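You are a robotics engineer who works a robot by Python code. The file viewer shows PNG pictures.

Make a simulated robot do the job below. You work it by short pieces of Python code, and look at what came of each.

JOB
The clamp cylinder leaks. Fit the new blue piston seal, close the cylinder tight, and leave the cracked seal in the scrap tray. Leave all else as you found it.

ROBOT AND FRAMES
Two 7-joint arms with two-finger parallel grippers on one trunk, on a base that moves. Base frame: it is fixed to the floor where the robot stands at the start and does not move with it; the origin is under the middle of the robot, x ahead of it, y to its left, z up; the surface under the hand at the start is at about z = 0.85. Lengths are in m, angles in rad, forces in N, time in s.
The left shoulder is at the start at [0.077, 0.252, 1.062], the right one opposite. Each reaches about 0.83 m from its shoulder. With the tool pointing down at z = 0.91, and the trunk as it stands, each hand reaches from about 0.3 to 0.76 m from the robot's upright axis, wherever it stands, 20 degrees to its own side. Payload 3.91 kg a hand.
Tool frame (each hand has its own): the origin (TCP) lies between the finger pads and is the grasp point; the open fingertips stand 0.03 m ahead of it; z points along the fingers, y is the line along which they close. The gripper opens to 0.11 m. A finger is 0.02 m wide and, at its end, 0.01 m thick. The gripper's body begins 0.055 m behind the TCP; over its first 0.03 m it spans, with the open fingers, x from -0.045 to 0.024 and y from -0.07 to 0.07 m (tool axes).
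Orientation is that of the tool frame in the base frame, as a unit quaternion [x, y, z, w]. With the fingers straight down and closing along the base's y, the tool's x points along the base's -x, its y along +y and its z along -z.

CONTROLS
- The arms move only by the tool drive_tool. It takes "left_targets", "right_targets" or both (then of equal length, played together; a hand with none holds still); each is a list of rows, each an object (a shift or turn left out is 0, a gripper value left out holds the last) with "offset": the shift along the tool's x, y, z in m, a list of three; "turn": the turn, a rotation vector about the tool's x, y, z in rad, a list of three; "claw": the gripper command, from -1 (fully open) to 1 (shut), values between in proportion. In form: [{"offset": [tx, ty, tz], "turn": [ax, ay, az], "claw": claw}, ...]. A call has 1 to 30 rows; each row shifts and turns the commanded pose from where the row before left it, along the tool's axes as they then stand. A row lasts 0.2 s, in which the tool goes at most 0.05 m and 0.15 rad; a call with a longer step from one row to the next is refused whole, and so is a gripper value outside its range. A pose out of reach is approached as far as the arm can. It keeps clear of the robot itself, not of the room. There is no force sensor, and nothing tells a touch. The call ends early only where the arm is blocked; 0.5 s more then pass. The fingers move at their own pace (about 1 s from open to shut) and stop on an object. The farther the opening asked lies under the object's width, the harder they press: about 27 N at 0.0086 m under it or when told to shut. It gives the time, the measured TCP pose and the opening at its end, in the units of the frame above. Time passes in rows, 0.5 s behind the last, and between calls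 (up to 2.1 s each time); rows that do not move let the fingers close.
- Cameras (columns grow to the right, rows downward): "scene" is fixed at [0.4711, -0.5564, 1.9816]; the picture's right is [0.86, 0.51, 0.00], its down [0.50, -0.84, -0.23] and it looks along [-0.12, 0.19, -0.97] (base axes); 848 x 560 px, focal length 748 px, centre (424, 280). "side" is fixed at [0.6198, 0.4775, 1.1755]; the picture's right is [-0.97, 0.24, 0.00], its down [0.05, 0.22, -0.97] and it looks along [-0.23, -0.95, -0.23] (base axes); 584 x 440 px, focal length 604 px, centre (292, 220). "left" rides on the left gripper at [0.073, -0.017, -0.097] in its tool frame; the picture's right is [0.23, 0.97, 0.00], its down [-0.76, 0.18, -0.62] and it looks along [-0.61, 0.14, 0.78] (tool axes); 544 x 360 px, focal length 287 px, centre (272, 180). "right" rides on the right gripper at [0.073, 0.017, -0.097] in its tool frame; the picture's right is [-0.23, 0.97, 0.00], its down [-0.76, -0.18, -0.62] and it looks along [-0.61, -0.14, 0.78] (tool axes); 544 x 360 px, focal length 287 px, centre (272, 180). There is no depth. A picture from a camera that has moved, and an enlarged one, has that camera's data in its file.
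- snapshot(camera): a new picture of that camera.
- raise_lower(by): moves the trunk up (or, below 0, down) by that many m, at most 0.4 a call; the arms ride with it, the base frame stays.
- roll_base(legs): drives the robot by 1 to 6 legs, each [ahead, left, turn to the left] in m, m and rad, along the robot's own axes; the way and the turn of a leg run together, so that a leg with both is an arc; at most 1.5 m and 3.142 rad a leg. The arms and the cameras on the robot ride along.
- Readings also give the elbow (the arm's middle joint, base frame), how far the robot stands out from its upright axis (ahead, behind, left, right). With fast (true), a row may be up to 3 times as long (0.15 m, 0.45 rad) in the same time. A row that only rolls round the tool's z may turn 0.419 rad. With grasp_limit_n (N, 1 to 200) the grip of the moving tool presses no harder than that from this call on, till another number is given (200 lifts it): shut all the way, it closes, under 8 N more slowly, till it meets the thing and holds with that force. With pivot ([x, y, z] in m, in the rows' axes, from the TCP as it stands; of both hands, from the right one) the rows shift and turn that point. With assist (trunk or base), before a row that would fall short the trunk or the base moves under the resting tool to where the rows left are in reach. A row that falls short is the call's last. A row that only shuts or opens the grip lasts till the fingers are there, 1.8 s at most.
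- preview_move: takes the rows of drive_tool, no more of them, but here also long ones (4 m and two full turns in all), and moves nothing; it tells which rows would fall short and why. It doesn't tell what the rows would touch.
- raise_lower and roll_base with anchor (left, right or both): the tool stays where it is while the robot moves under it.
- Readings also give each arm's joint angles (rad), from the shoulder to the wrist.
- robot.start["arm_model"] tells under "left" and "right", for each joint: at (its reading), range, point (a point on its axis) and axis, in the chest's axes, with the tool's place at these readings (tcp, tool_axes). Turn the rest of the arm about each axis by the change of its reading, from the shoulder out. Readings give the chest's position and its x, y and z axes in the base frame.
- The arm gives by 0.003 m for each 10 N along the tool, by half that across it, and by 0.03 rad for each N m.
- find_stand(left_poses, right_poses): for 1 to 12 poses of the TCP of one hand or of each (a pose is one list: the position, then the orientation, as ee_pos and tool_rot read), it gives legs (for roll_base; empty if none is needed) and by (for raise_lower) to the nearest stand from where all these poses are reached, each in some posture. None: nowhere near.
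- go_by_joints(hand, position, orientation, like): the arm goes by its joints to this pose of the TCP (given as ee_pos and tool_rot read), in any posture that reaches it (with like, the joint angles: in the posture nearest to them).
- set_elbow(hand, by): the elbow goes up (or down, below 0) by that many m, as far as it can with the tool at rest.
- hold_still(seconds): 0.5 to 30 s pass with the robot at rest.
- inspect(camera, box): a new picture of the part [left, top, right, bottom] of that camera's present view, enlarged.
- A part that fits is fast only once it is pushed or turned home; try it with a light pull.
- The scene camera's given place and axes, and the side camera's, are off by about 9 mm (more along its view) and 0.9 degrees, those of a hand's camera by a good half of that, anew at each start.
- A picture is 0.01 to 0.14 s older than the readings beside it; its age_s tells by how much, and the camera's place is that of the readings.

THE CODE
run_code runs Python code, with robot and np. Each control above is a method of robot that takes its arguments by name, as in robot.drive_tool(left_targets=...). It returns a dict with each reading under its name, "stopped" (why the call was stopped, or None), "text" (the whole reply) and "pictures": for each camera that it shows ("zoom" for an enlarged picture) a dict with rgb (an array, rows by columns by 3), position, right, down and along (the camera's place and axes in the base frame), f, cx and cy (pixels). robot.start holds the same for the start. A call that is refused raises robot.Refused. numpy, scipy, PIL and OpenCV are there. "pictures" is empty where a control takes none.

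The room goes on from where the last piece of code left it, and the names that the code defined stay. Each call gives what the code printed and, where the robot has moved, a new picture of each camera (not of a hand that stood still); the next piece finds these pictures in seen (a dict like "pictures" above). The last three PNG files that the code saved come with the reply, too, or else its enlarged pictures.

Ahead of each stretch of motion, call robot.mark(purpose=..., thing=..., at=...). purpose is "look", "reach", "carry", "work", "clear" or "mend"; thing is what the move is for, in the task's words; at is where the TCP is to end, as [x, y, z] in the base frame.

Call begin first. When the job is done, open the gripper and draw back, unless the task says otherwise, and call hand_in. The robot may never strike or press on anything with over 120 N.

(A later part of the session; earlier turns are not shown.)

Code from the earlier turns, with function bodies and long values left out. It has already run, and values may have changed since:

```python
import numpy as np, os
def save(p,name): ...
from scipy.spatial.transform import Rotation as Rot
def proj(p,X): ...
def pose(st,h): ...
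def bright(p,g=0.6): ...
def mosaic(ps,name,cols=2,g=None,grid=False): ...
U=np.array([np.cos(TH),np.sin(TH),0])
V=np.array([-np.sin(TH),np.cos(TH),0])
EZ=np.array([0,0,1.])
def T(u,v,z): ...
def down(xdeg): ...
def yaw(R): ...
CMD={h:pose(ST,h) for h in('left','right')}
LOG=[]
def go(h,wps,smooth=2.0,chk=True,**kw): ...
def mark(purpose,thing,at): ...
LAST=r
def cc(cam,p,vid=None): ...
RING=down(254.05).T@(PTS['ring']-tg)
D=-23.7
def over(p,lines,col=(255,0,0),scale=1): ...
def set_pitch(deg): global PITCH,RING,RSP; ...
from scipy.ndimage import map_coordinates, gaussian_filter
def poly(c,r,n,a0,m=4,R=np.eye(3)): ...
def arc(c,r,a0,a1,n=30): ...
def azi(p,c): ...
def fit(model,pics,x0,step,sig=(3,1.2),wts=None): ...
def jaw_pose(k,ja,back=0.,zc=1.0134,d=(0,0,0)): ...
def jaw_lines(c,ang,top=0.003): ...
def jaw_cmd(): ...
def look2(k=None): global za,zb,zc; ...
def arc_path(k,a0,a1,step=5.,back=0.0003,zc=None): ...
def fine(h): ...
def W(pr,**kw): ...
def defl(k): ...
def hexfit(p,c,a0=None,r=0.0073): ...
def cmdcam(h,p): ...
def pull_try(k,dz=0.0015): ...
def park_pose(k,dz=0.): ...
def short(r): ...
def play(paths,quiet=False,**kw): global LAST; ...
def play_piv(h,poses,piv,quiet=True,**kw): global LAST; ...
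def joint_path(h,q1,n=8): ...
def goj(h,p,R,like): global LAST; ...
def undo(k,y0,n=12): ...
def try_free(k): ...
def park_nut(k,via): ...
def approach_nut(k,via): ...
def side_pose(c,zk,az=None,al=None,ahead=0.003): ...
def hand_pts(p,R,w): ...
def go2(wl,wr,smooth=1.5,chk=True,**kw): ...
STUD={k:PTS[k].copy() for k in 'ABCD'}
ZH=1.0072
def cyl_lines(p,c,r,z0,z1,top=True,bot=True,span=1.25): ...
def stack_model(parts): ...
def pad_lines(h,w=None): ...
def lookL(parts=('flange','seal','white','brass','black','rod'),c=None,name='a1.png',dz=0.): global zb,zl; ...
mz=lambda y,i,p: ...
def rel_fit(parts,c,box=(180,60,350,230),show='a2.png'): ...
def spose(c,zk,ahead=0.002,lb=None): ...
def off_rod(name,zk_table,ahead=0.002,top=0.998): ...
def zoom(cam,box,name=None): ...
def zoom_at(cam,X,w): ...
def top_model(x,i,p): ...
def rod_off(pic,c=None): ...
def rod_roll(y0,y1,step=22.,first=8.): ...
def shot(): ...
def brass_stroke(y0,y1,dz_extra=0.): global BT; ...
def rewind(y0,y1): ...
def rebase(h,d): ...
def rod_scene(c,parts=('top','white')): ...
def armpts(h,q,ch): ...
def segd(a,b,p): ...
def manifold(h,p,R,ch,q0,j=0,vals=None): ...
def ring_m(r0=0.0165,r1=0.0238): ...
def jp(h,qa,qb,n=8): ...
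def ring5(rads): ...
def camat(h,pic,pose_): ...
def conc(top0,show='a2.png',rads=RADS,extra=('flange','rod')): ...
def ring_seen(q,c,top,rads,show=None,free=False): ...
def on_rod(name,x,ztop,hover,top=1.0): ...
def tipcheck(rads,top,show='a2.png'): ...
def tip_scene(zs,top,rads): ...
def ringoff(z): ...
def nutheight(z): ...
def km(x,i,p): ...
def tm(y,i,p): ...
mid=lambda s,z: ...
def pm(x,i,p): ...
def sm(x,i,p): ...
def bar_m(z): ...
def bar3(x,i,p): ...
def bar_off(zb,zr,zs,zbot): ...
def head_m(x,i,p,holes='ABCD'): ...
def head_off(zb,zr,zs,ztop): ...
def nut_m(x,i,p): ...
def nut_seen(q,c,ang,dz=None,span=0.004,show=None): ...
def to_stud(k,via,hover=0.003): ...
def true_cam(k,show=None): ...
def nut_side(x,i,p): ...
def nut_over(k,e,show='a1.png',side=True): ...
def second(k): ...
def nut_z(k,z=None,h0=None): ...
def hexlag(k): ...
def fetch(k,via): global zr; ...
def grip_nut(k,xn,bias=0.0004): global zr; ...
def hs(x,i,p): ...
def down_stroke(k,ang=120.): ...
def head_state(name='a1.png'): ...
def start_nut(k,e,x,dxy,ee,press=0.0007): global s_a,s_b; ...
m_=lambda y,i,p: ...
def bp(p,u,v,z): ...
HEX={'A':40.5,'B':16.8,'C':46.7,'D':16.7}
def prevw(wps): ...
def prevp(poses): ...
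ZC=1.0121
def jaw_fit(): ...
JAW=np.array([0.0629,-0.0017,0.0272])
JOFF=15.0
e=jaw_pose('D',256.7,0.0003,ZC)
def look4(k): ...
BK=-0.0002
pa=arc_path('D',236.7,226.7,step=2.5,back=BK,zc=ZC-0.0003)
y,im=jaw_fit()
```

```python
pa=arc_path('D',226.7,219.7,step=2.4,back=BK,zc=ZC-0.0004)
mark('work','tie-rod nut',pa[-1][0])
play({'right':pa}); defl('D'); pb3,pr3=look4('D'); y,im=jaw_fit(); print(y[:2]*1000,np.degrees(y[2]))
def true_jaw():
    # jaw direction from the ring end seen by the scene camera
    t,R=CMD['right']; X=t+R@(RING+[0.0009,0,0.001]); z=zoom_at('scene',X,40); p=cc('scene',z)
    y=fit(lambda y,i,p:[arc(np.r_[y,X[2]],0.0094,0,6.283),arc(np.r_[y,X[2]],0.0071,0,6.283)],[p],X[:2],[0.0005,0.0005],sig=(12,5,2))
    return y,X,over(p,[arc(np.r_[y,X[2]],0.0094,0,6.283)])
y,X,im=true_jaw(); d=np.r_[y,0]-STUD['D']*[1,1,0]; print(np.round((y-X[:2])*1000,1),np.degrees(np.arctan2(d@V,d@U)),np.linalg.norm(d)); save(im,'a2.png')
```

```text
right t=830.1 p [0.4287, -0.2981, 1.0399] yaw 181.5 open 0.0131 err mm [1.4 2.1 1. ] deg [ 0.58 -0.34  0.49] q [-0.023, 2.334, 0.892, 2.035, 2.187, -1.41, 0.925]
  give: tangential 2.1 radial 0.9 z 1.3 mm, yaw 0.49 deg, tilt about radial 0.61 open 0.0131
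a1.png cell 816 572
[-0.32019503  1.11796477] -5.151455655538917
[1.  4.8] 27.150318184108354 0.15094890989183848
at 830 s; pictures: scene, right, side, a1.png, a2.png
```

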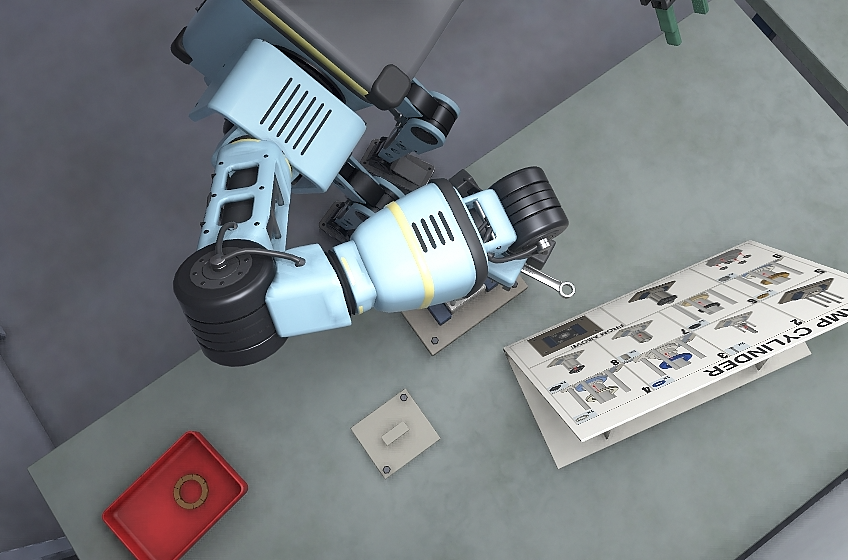

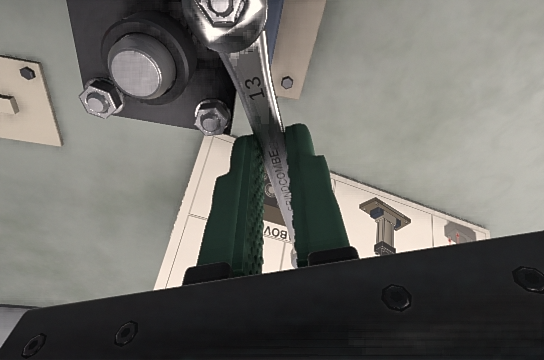

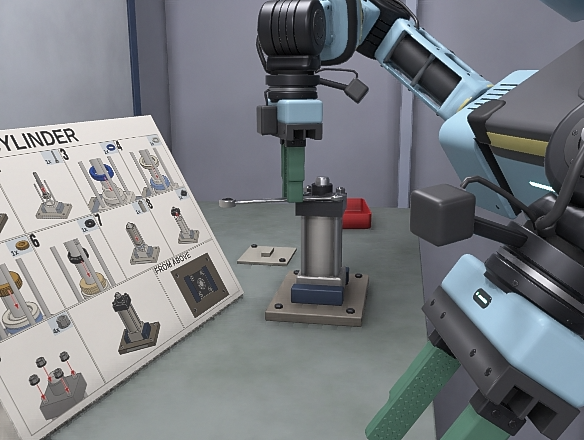

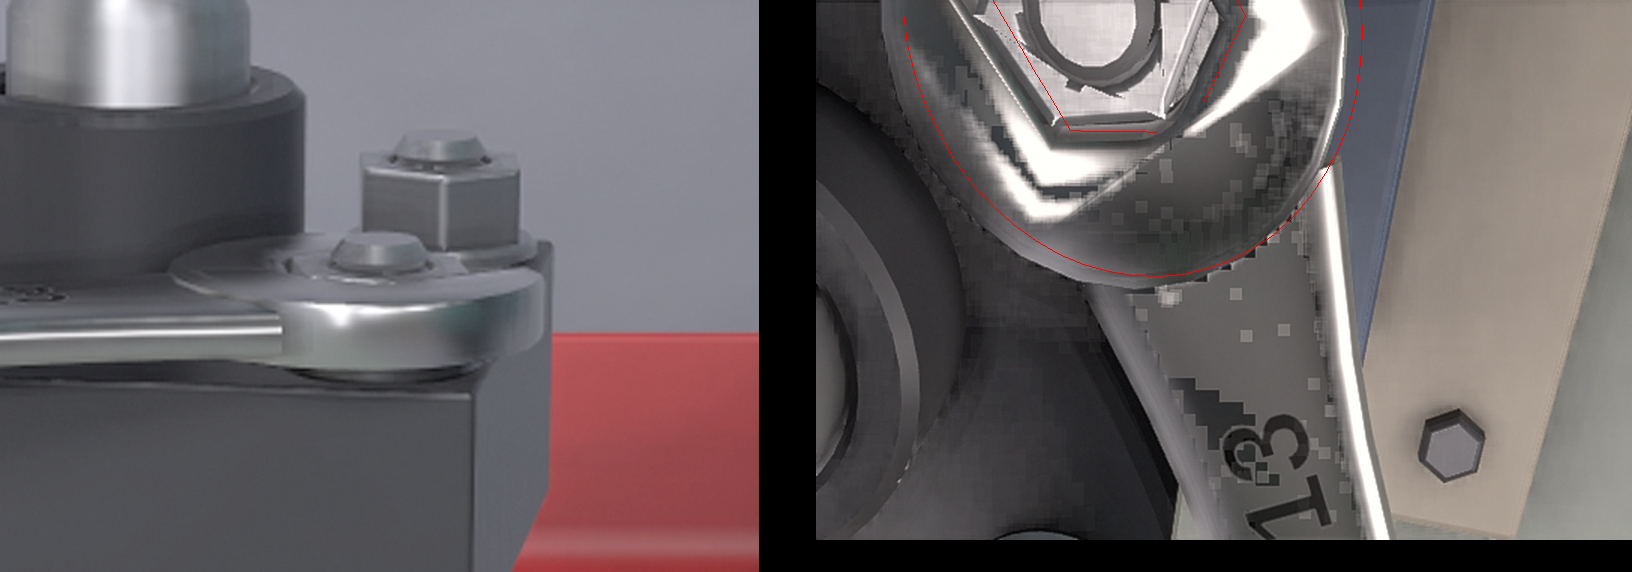

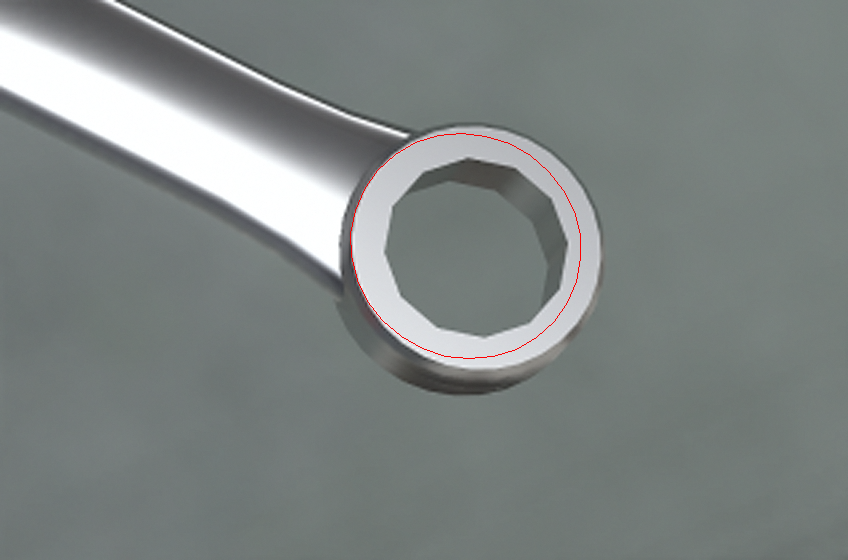

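```python
J0=np.array([0.0620921,-0.00187683,0.03012432])
for l in LOG:
    if 5<l['time_s']<50:
        t,R=pose(l,'right'); c=t+R@J0
        k=min('ABCD',key=lambda k:np.linalg.norm((STUD[k]-c)[:2])); d=(t-STUD[k])*[1,1,0]; rad=d/np.linalg.norm(d); tan=np.cross(EZ,rad); e=(c-STUD[k])
        rv=Rot.from_matrix(R@down(yaw(R)).T).as_rotvec()
        print('%.1f'%l['time_s'],k,'ja %.1f'%((yaw(R)+16.6-D)%360),'pos ang %.1f'%((np.degrees(np.arctan2(d@V,d@U))+180+16.6+1.73)%360),'jaw off rad %.1f tan %.1f z %.1f'%(e@rad*1000,e@tan*1000,(c[2]-ZH)*1000),'tilt rad %.2f'%np.degrees(rv@rad),l['right_opening'])
```

```text
6.0 B ja 294.5 pos ang 155.1 jaw off rad 426.6 tan -37.4 z -156.1 tilt rad -0.14 0.0299
6.6 B ja 294.5 pos ang 155.1 jaw off rad 426.5 tan -37.4 z -156.0 tilt rad -0.14 0.0133
9.9 A ja 286.7 pos ang 109.0 jaw off rad 150.9 tan 1.5 z 12.2 tilt rad 0.10 0.0133
11.4 A ja 286.8 pos ang 107.4 jaw off rad 152.2 tan 3.2 z 2.9 tilt rad -0.04 0.0133
12.6 A ja 286.7 pos ang 108.3 jaw off rad 151.5 tan 2.3 z 12.6 tilt rad 0.05 0.0133
13.4 A ja 286.6 pos ang 108.7 jaw off rad 151.2 tan 1.8 z 11.0 tilt rad 0.02 0.0133
18.9 A ja 120.2 pos ang 128.5 jaw off rad 18.1 tan 5.3 z 9.1 tilt rad 0.69 0.0133
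20.4 A ja 120.2 pos ang 124.1 jaw off rad 1.6 tan 0.5 z 5.8 tilt rad 0.29 0.0133
22.0 A ja 137.9 pos ang 142.2 jaw off rad 2.1 tan 0.8 z 5.6 tilt rad 0.32 0.0133
22.9 A ja 149.9 pos ang 153.3 jaw off rad 2.9 tan 0.0 z 6.4 tilt rad 0.51 0.0133
25.8 B ja 120.1 pos ang 123.3 jaw off rad 1.6 tan -0.4 z 5.3 tilt rad 0.16 0.0133
26.6 B ja 127.0 pos ang 130.7 jaw off rad 2.1 tan 0.0 z 5.3 tilt rad 0.01 0.0133
27.5 B ja 134.0 pos ang 138.7 jaw off rad 1.1 tan 1.2 z 5.3 tilt rad 0.32 0.0133
28.7 B ja 149.8 pos ang 154.1 jaw off rad 1.5 tan 0.9 z 7.0 tilt rad 0.21 0.0133
31.8 C ja 179.9 pos ang 183.7 jaw off rad 1.0 tan 0.2 z 6.1 tilt rad 0.19 0.0133
33.5 C ja 209.7 pos ang 212.5 jaw off rad 1.5 tan -0.8 z 6.9 tilt rad 0.21 0.0133
36.5 D ja 239.9 pos ang 243.4 jaw off rad 1.6 tan 0.2 z 7.2 tilt rad 0.61 0.0133
38.3 D ja 267.9 pos ang 270.5 jaw off rad -0.4 tan -1.0 z 5.1 tilt rad 0.30 0.0133
43.0 B ja 294.1 pos ang 155.2 jaw off rad 426.7 tan -39.2 z -150.4 tilt rad -3.07 0.0133
43.6 B ja 294.0 pos ang 155.2 jaw off rad 426.7 tan -39.3 z -150.7 tilt rad -2.99 0.0242
46.9 B ja 283.5 pos ang 109.2 jaw off rad 70.1 tan -2.3 z 11.9 tilt rad -0.07 0.0191
48.0 B ja 283.5 pos ang 106.6 jaw off rad 67.7 tan 0.6 z 2.1 tilt rad 0.00 0.0191
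48.7 B ja 283.5 pos ang 113.0 jaw off rad 66.4 tan -6.3 z 1.1 tilt rad 0.00 0.0127
at 830 s; pictures: none, as the robot has not moved
```

```python
e=jaw_pose('D',225.5,0.015,ZC+0.0003)
mark('clear','tie-rod nut',e[0])
go('right',[W(jaw_pose('D',225.5,0.001,ZC-0.0004),v=0.004),W(e,v=0.005)],smooth=1.2)
defl('D'); pb4,pr4=look4('D'); y,im=jaw_fit(); print(y[:2]*1000,np.degrees(y[2]))
y,X,im=true_jaw(); print(np.round((y-X[:2])*1000,1))
```

```text
right t=831.6 p [0.4392, -0.2902, 1.0398] yaw 186.4 open 0.0131 err mm [-1.6 -1.9  0.2] deg [ 0.09  0.46 -0.38] q [-0.063, 2.382, 0.913, 1.981, 2.196, -1.415, 0.833]
  give: tangential -1.1 radial -1.6 z 1.0 mm, yaw -0.39 deg, tilt about radial 0.17 open 0.0131
a1.png cell 816 572
[0.18017403 0.63629692] -3.0297652227861507
[-1.3 -1.8]
at 832 s; pictures: scene, right, side, a1.png
```

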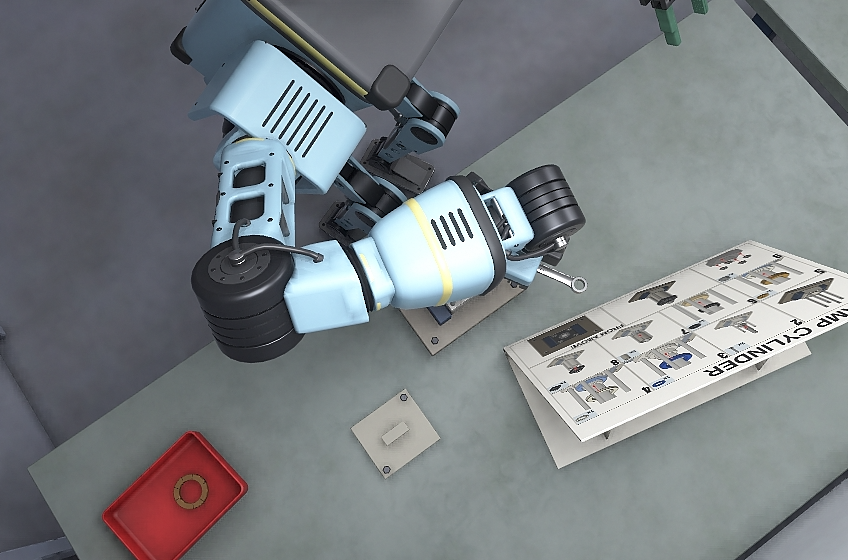

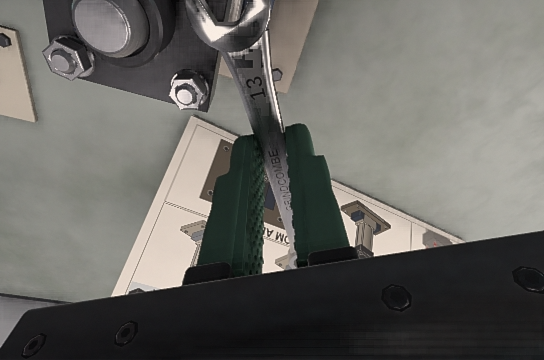

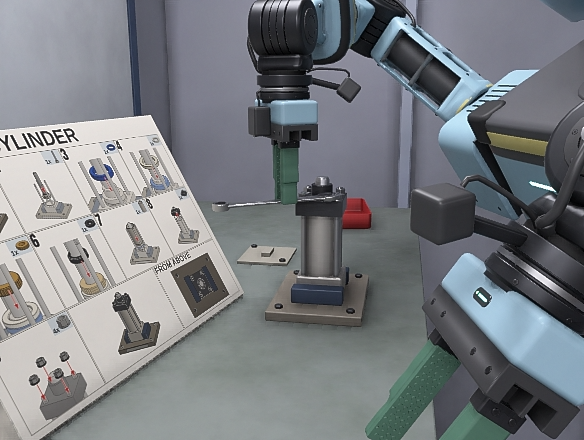

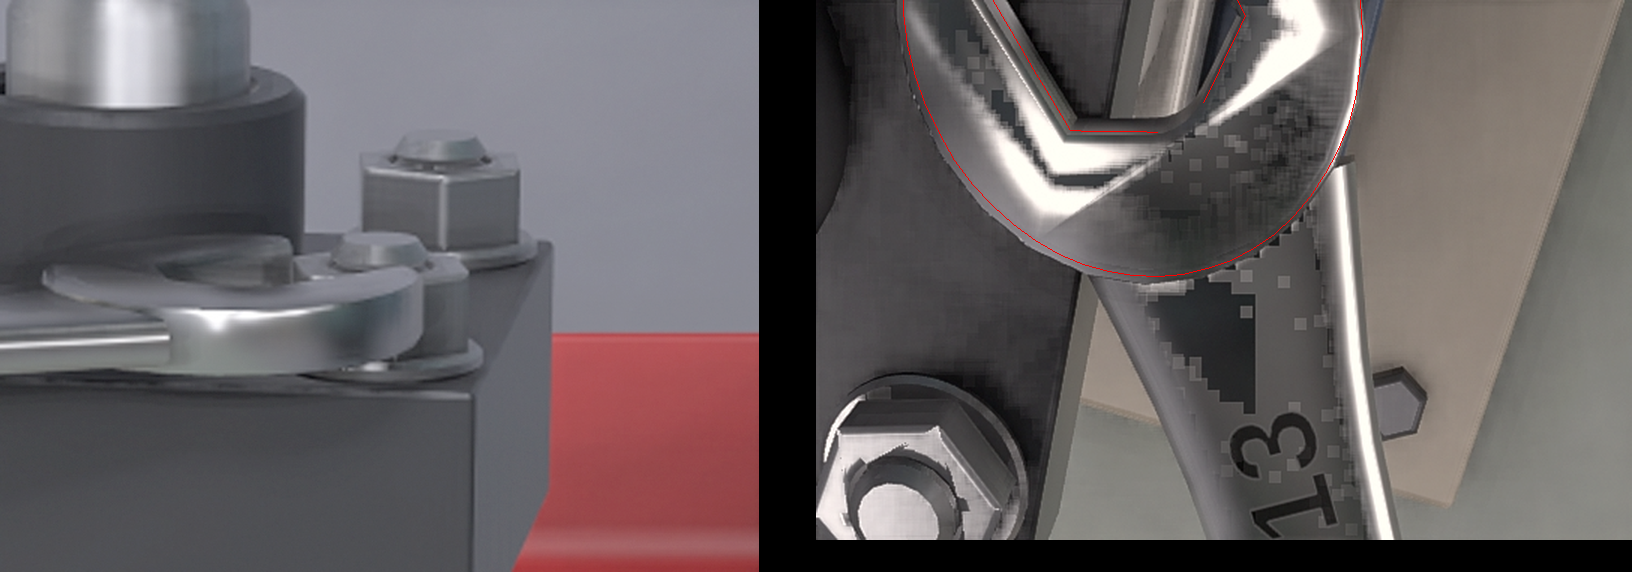

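```python
def jaw_at(u,v,ja,z):
    R=down(ja-JOFF+D)@RSP.T; return T(u,v,z)-R@JAW,R
e=jaw_pose('B',136.8,0.018,ZC)
mark('reach','tie-rod nut',jaw_pose('B',136.8,0,ZC)[0])
go('right',[W(jaw_pose('D',225.5,0.021,ZC+0.014),v=0.01),W(jaw_at(0.024,0.032,198,ZC+0.018),v=0.025),W(jaw_at(0.036,0.0,168,ZC+0.018),v=0.025),W(jaw_pose('B',136.8,0.023,ZC+0.014),v=0.025),W(e,v=0.008)])
defl('B'); look2()
```

```text
right t=835.5 p [0.4057, -0.4444, 1.0401] yaw 98.0 open 0.0131 err mm [-0.  -1.4  0.8] deg [-0.01  0.16 -0.07] q [0.36, 2.07, 0.454, 2.018, 2.105, -1.545, 2.035]
  give: tangential -0.4 radial 0.6 z 1.1 mm, yaw -0.08 deg, tilt about radial -0.14 open 0.0131
at 835 s; pictures: scene, right, side, a1.png
```

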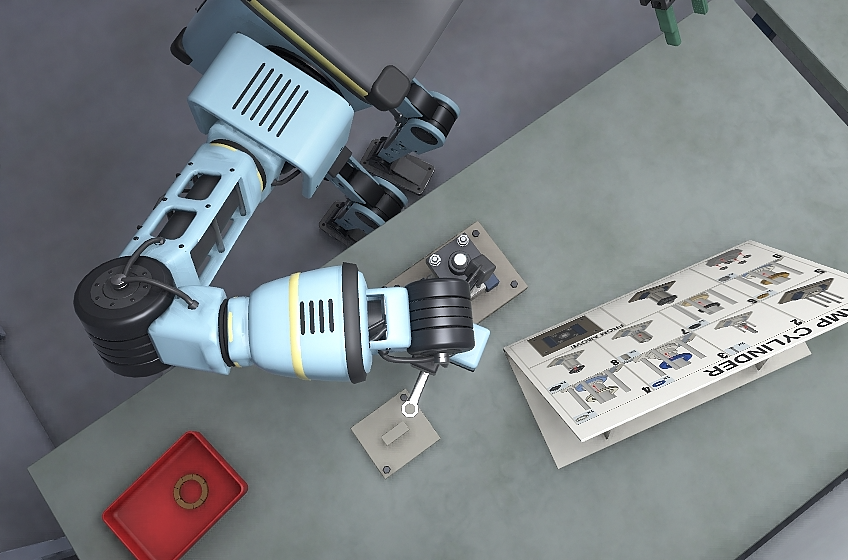

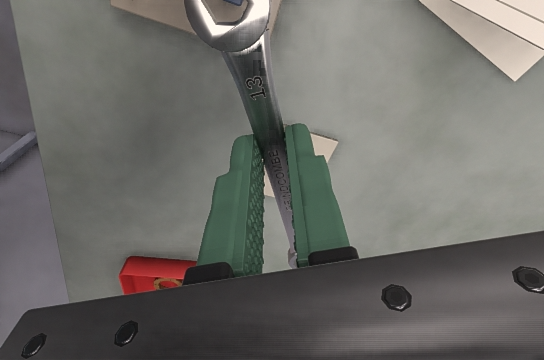

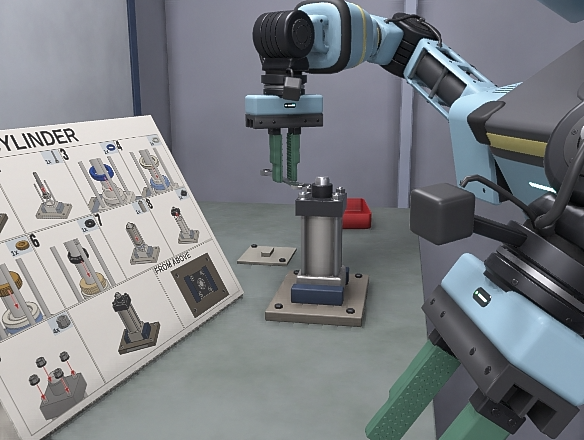

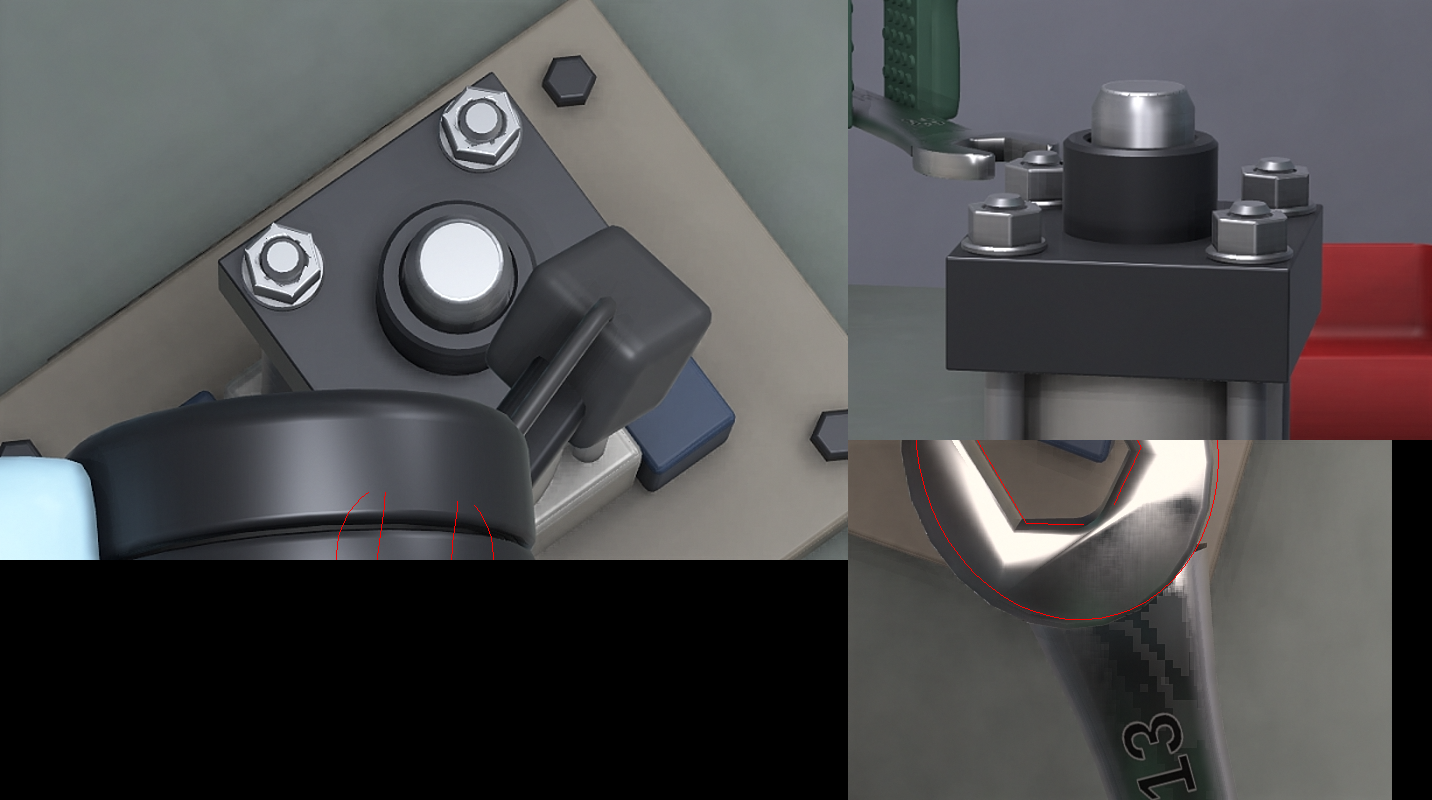

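```python
def hexnow(k,z=None):
    ps=cc('scene',zoom('scene',[400,222,510,302]) if z is None else z); c=STUD[k]*[1,1,0]+[0,0,ZH+0.0077]; a=hexfit(ps,c)
    y=fit(lambda y,i,p:[poly(np.r_[y[:2],c[2]],0.0073,6,y[2],m=8)],[ps],[c[0],c[1],np.radians(a+D)],[0.0002,0.0002,0.03],sig=(1.5,1.0))
    return a,round((np.degrees(y[2])-D)%60,1)
print('D',hexnow('D'),'A',hexnow('A'))
def side_jaw(name='a1.png'):
    c,ang=jaw_cmd(); zb=zoom_at('side',c,44); pb=cc('side',zb); a=azi(pb,c)
    Lb=jaw_lines(c,ang)+jaw_lines(c,ang,top=-0.003)
    save(over(bright(pb,0.7),Lb,scale=1.6),name)
side_jaw(); print(LAST["right joints allow a turn about the tool's z of"])
for a in (90,80,75,70): print(a,prevp([jaw_pose('B',136.8,0,ZC),jaw_pose('B',115,0,ZC),jaw_pose('B',a,0,ZC)]))
```

```text
D (np.float64(44.5), np.float64(44.9)) A (np.float64(37.5), np.float64(41.3))
[1.222, -5.061]
90 every row is in reach
80 every row is in reach
75 every row is in reach
70 every row is in reach
at 835 s; pictures: scene, side, a1.png
```

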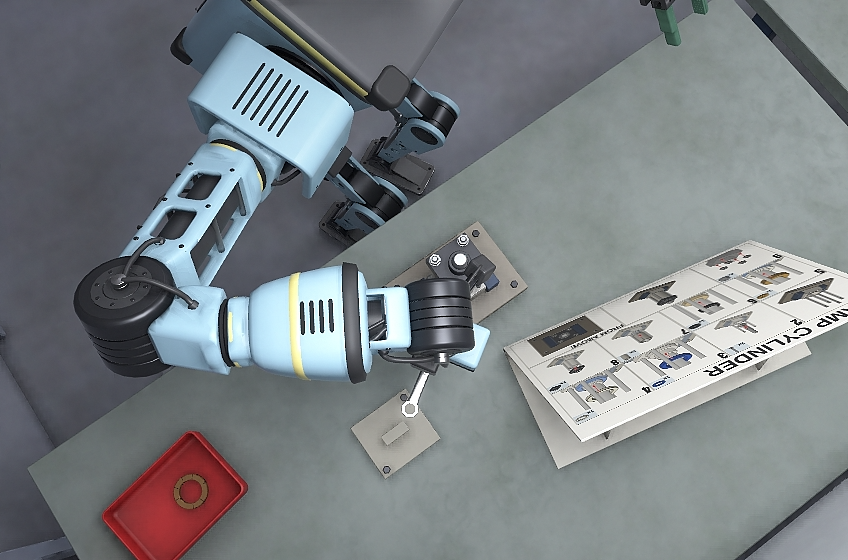

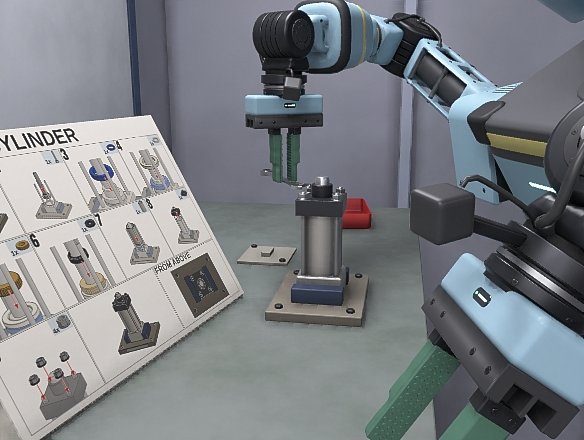

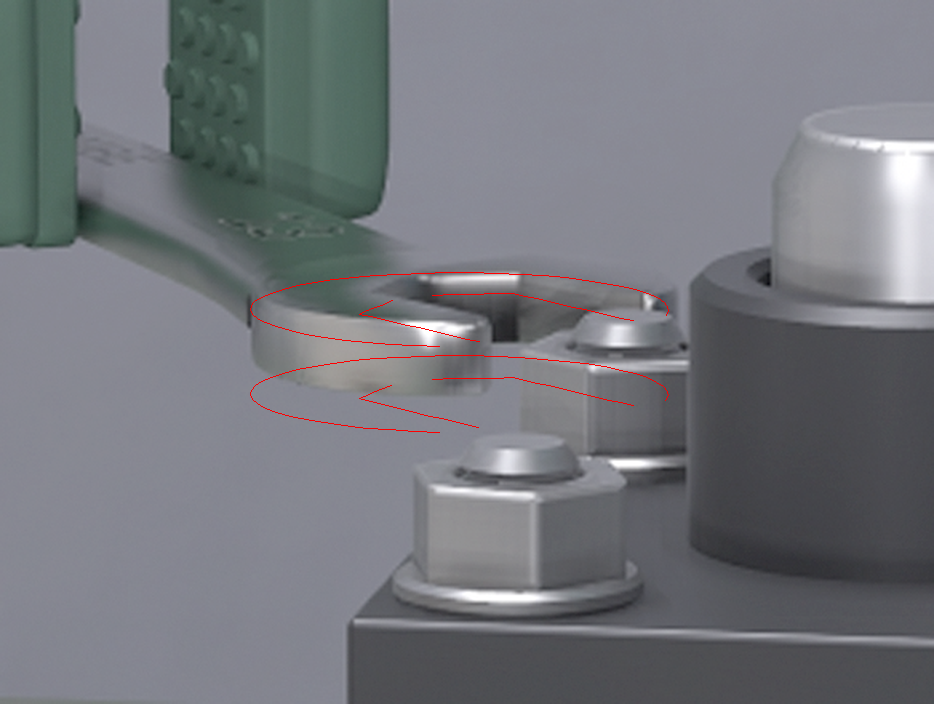

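```python
HEX['D']=44.7
JAW=np.array([0.0629,-0.0020,0.0262]); rebase('right',[0,0,0.0008]); ZC=1.0120
e=jaw_pose('B',136.8,BK,ZC)
go('right',[W(jaw_pose('B',136.8,0.013,ZC),v=0.005),W(e,v=0.005)],smooth=1.2)
defl('B'); pb0,pr0=look4('B')
```

```text
right t=836.8 p [0.3991, -0.4278, 1.0376] yaw 97.7 open 0.0131 err mm [ 0.2 -1.5 -0.6] deg [ 0.09 -0.08 -0.4 ] q [0.36, 2.086, 0.464, 2.065, 2.119, -1.517, 2.087]
  give: tangential -0.1 radial 1.5 z -1.1 mm, yaw -0.40 deg, tilt about radial 0.12 open 0.0131
a1.png cell 816 572
at 837 s; pictures: scene, right, side, a1.png
```

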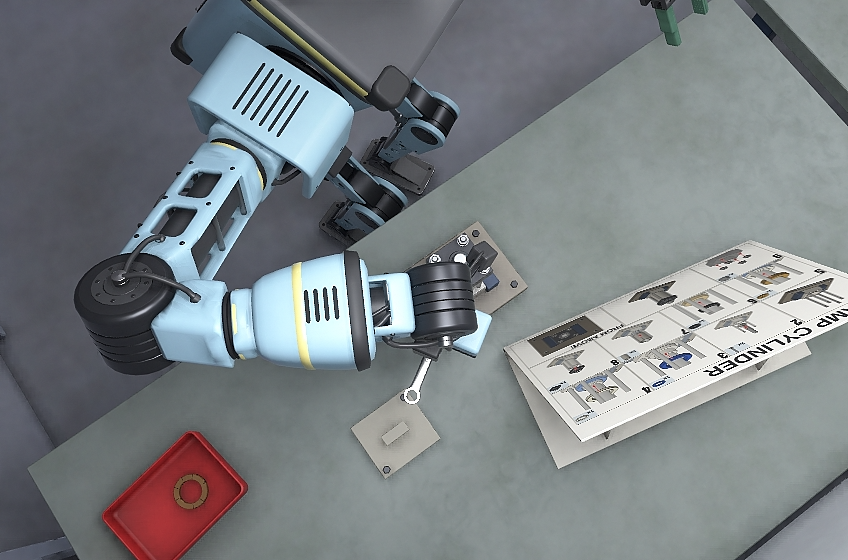

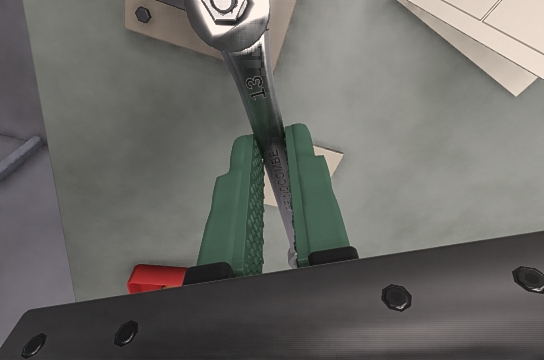

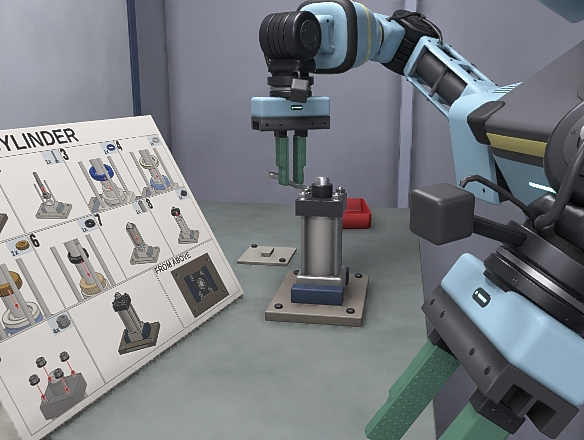

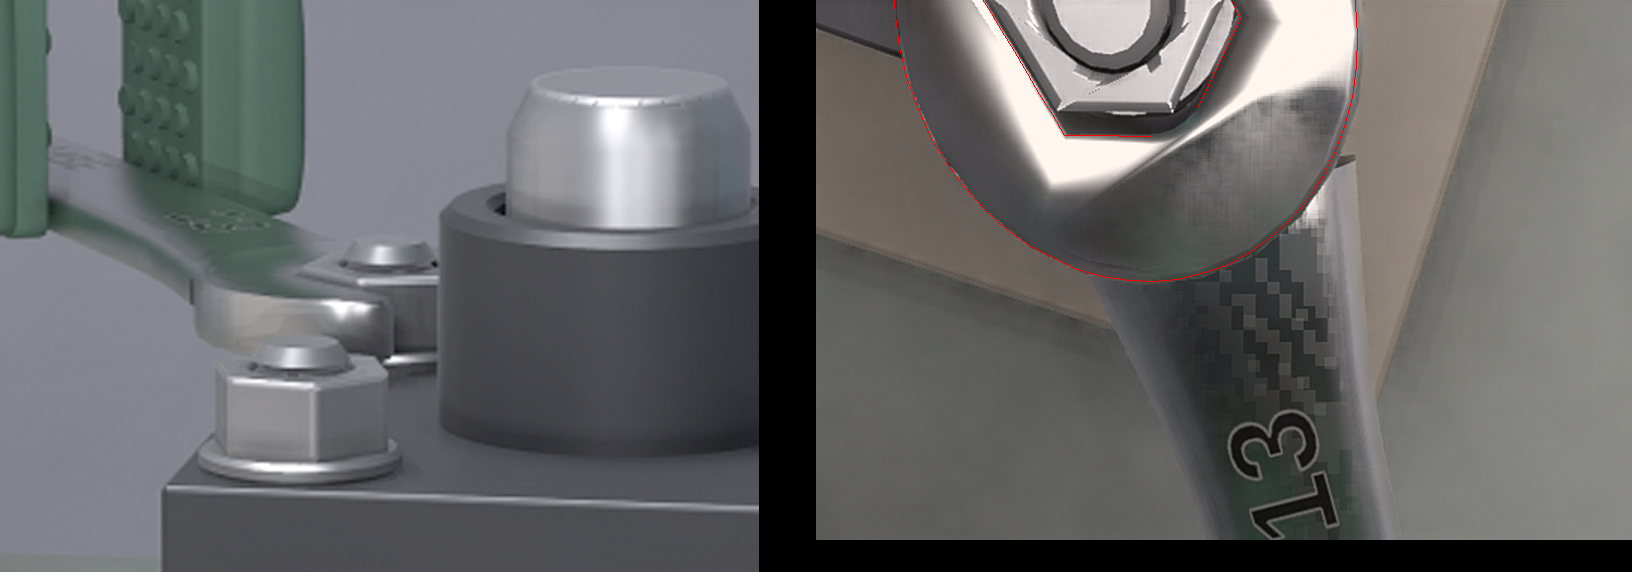

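```python
def shaft(k):
    y,X,im=true_jaw(); d=np.r_[y,0]-STUD[k]*[1,1,0]; d0=(X-STUD[k])*[1,1,0]
    print('  shaft %.1f, lag %.2f deg'%(np.degrees(np.arctan2(d@V,d@U))%360,np.degrees(np.arctan2(np.cross(d0,d)[2],d0@d)))); return im
im0=shaft('B')
pa=arc_path('B',136.8,94.8,step=4.2,back=-0.0009,zc=ZC+0.0002)
mark('work','tie-rod nut',pa[-1][0])
play({'right':pa}); defl('B'); pb1,pr1=look4('B'); im1=shaft('B'); mosaic([im0,im1],'a2.png')
```

```text
shaft 302.7, lag 0.15 deg
right t=839.3 p [0.3565, -0.4208, 1.0378] yaw 57.1 open 0.0132 err mm [ 1.5 -3.9 -0.6] deg [-0.4  -0.47  1.03] q [0.578, 2.087, 0.302, 2.215, 2.155, -1.489, 2.843]
  give: tangential 3.1 radial 2.1 z -0.6 mm, yaw 0.92 deg, tilt about radial 0.55 open 0.0132
a1.png cell 816 572
  shaft 264.3, lag 3.79 deg
a2.png cell 848 560
at 839 s; pictures: scene, right, side, a1.png, a2.png
```

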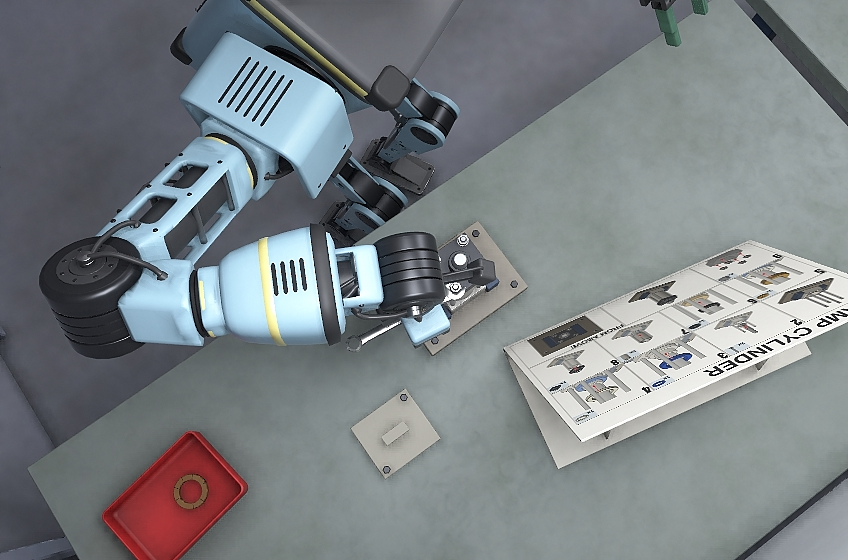

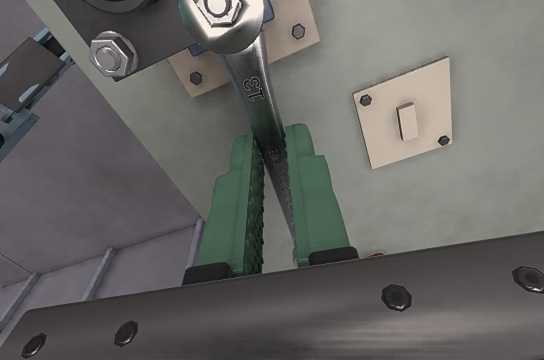

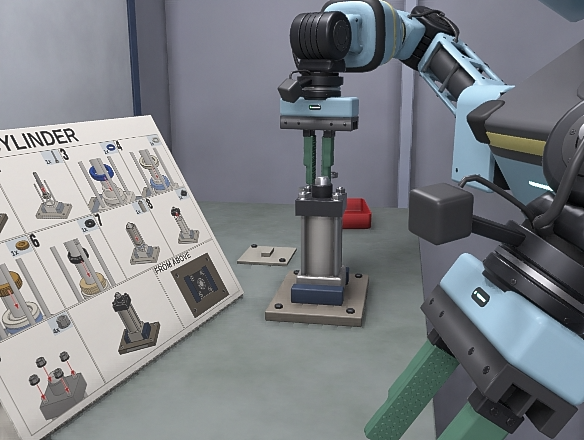

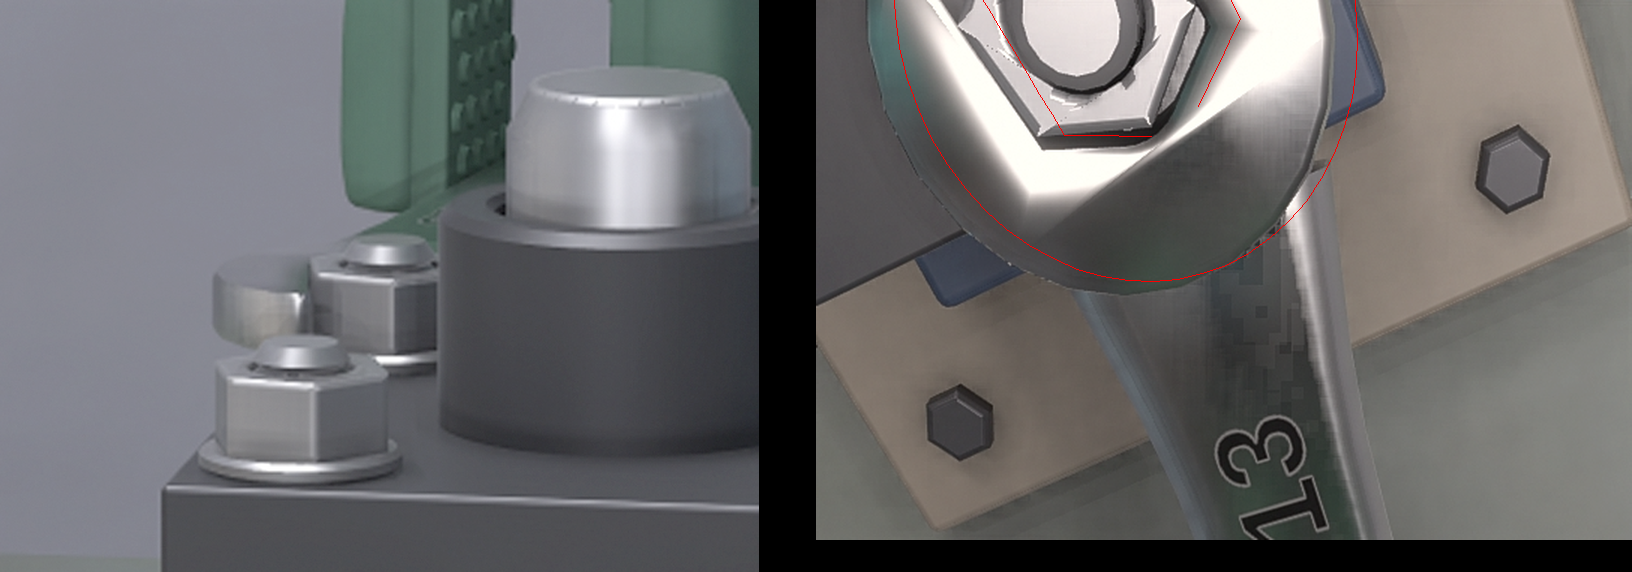

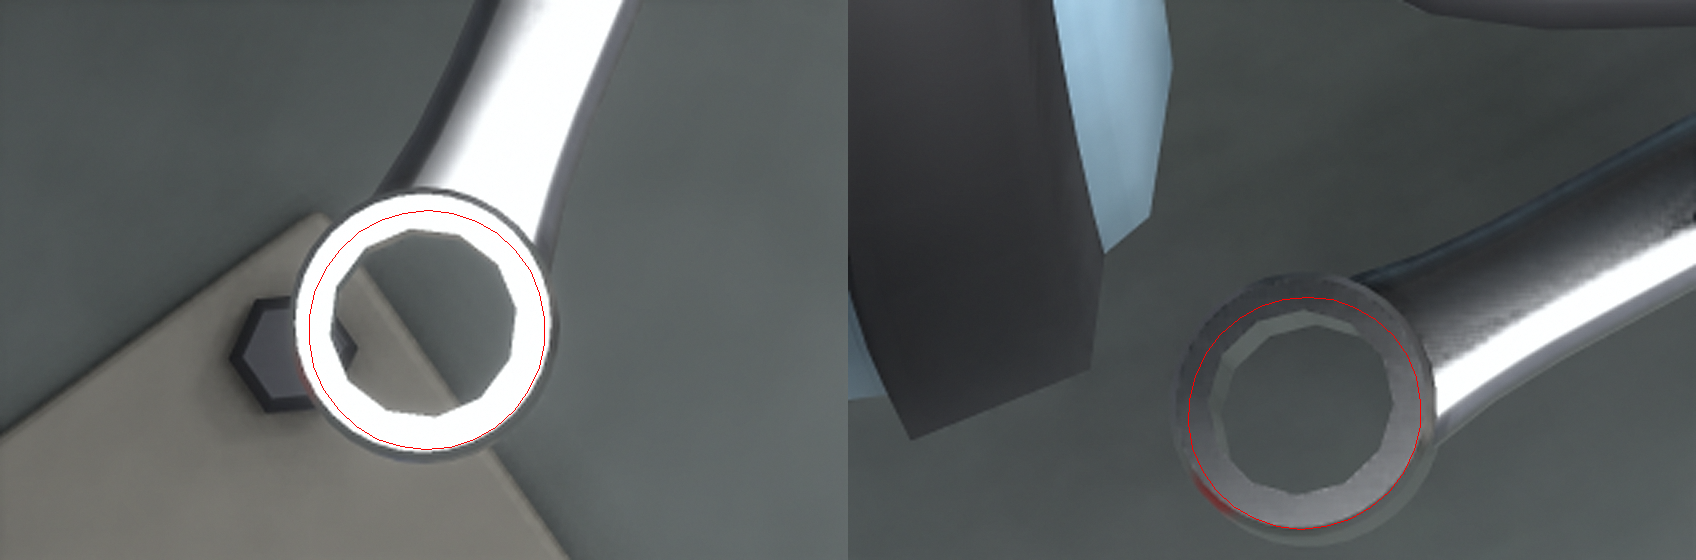

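```python
zb0=zoom_at('scene',STUD['B'],36); print(hexnow('B',zb0))
pa=arc_path('B',94.8,90.8,step=2,back=-0.0006,zc=ZC+0.0002)
mark('work','tie-rod nut',pa[-1][0])
play({'right':pa}); defl('B'); pb2,pr2=look4('B'); im1=shaft('B')
zb1=zoom_at('scene',STUD['B'],36); print(hexnow('B',zb1)); mosaic([zb0,zb1],'a2.png')
```

```text
(np.float64(41.0), np.float64(38.0))
right t=840.0 p [0.3527, -0.4187, 1.0365] yaw 53.0 open 0.0135 err mm [ 1.4 -3.9 -1.9] deg [-0.26 -0.51  0.88] q [0.597, 2.094, 0.286, 2.229, 2.164, -1.482, 2.916]
  give: tangential 3.4 radial 2.3 z -1.2 mm, yaw 0.86 deg, tilt about radial 0.54 open 0.0135
a1.png cell 816 572
  shaft 254.7, lag -1.79 deg
(np.float64(32.0), np.float64(32.2))
a2.png cell 848 560
at 840 s; pictures: scene, right, side, a1.png, a2.png
```

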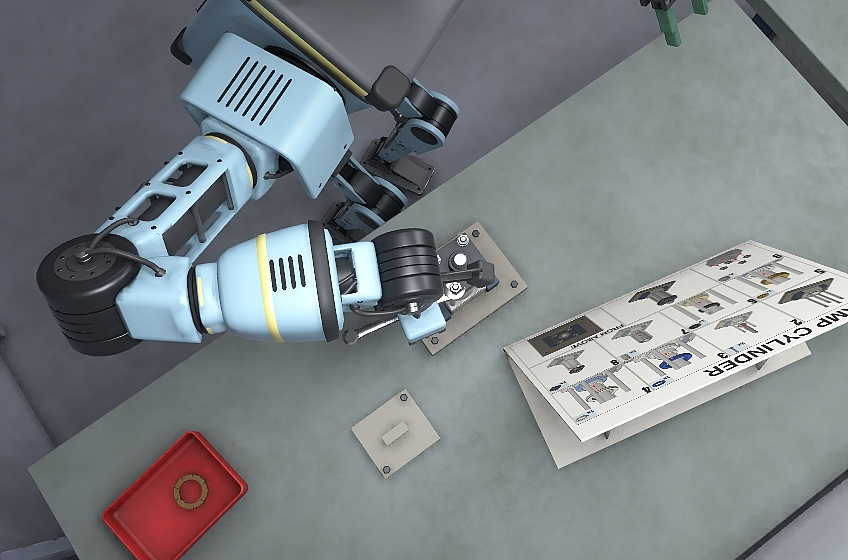

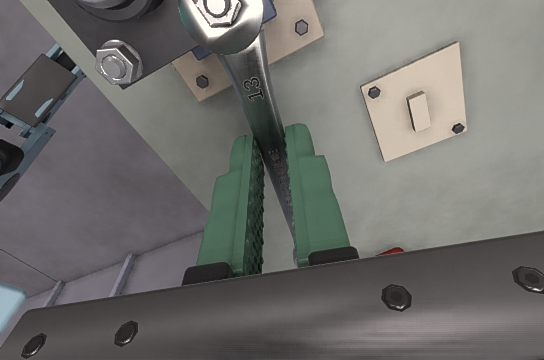

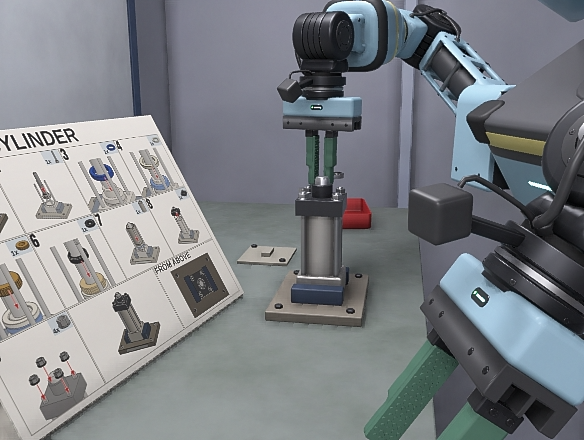

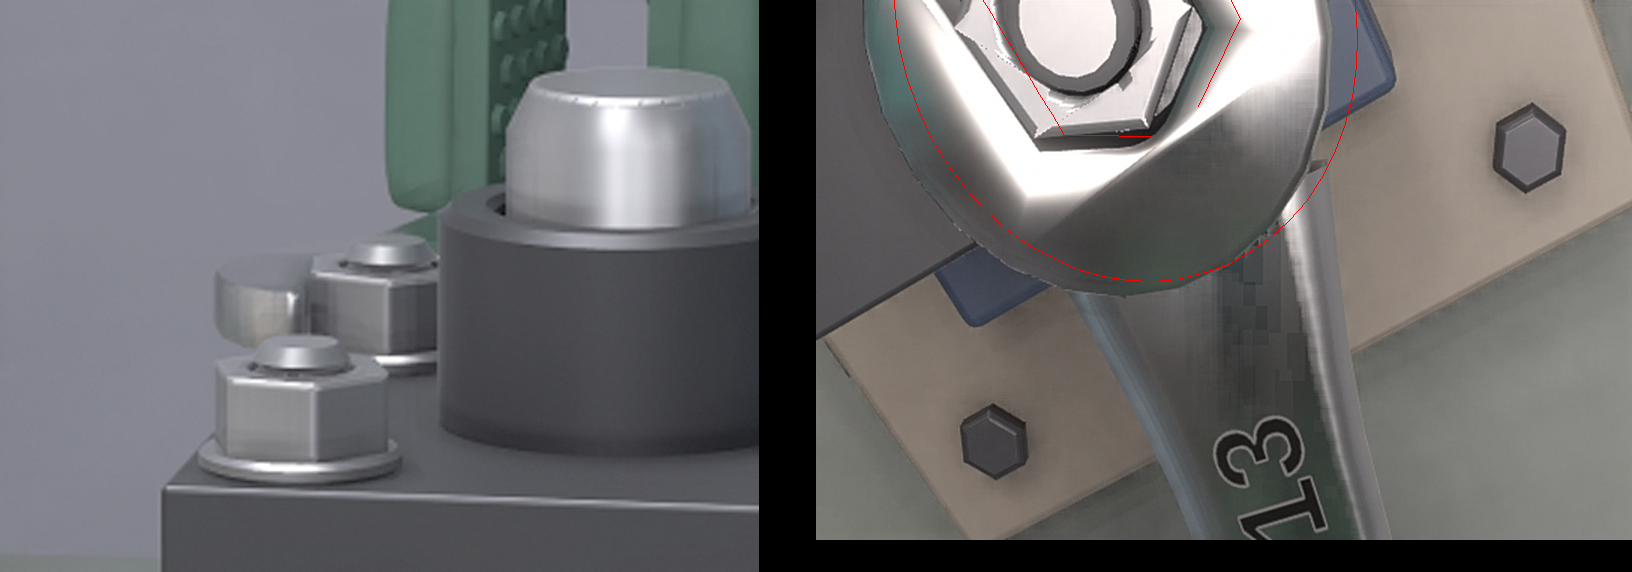

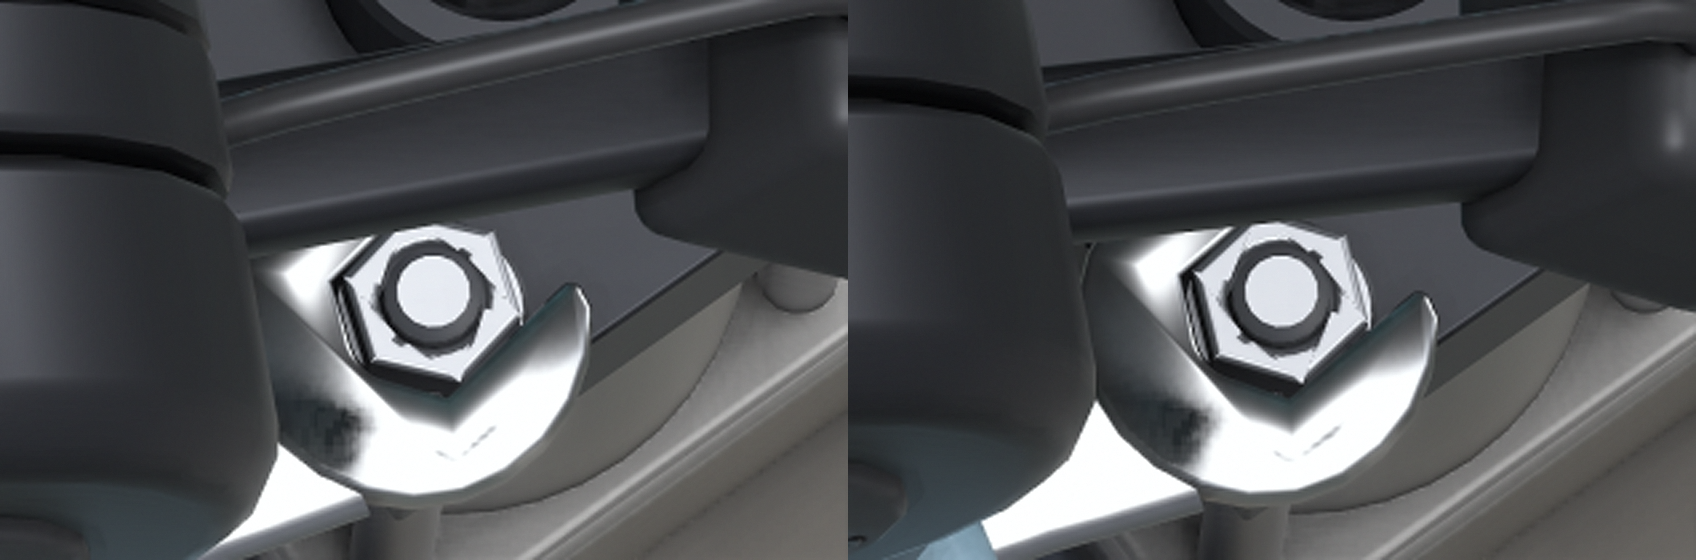

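```python
def rot_between(z0,z1,k):
    """turn of the hex between two scene zooms, by polar correlation"""
    out=[]
    for z in (z0,z1):
        p=cc('scene',z); g=np.asarray(p['rgb']).astype(float).mean(2); c=STUD[k]*[1,1,0]+[0,0,ZH+0.008]
        A=np.radians(np.arange(0,360,0.5)); rr=np.arange(0.0044,0.0074,0.0002)
        uv=np.array([[proj(p,c+r*np.array([np.cos(a),np.sin(a),0])) for a in A] for r in rr])
        s=map_coordinates(gaussian_filter(g,1.5),[uv[...,1],uv[...,0]],order=1); s=np.gradient(s,axis=1); out.append(s)
    sc=[(np.roll(out[0],d,axis=1)*out[1]).sum() for d in range(-40,11)]
    return (np.argmax(sc)-40)*0.5
print('last step',rot_between(zb0,zb1,'B'))
pa=arc_path('B',90.8,80.8,step=2.5,back=-0.0003,zc=ZC+0.0005)
mark('work','tie-rod nut',pa[-1][0])
play({'right':pa}); defl('B'); pb3,pr3=look4('B')
zb2=zoom_at('scene',STUD['B'],36); print(hexnow('B',zb2),rot_between(zb1,zb2,'B')); mosaic([zb1,zb2],'a2.png')
```

```text
last step -4.0
right t=841.4 p [0.345, -0.4123, 1.0378] yaw 43.1 open 0.0136 err mm [ 2.  -4.5 -0.9] deg [-0.39 -0.27  0.97] q [0.682, 2.271, 0.138, 2.257, 2.274, -1.332, 2.997]
  give: tangential 4.1 radial 1.0 z -0.8 mm, yaw 0.95 deg, tilt about radial 0.45 open 0.0136
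a1.png cell 816 572
(np.float64(27.5), np.float64(27.5)) -9.0
a2.png cell 848 560
at 841 s; pictures: scene, right, side, a1.png, a2.png
```

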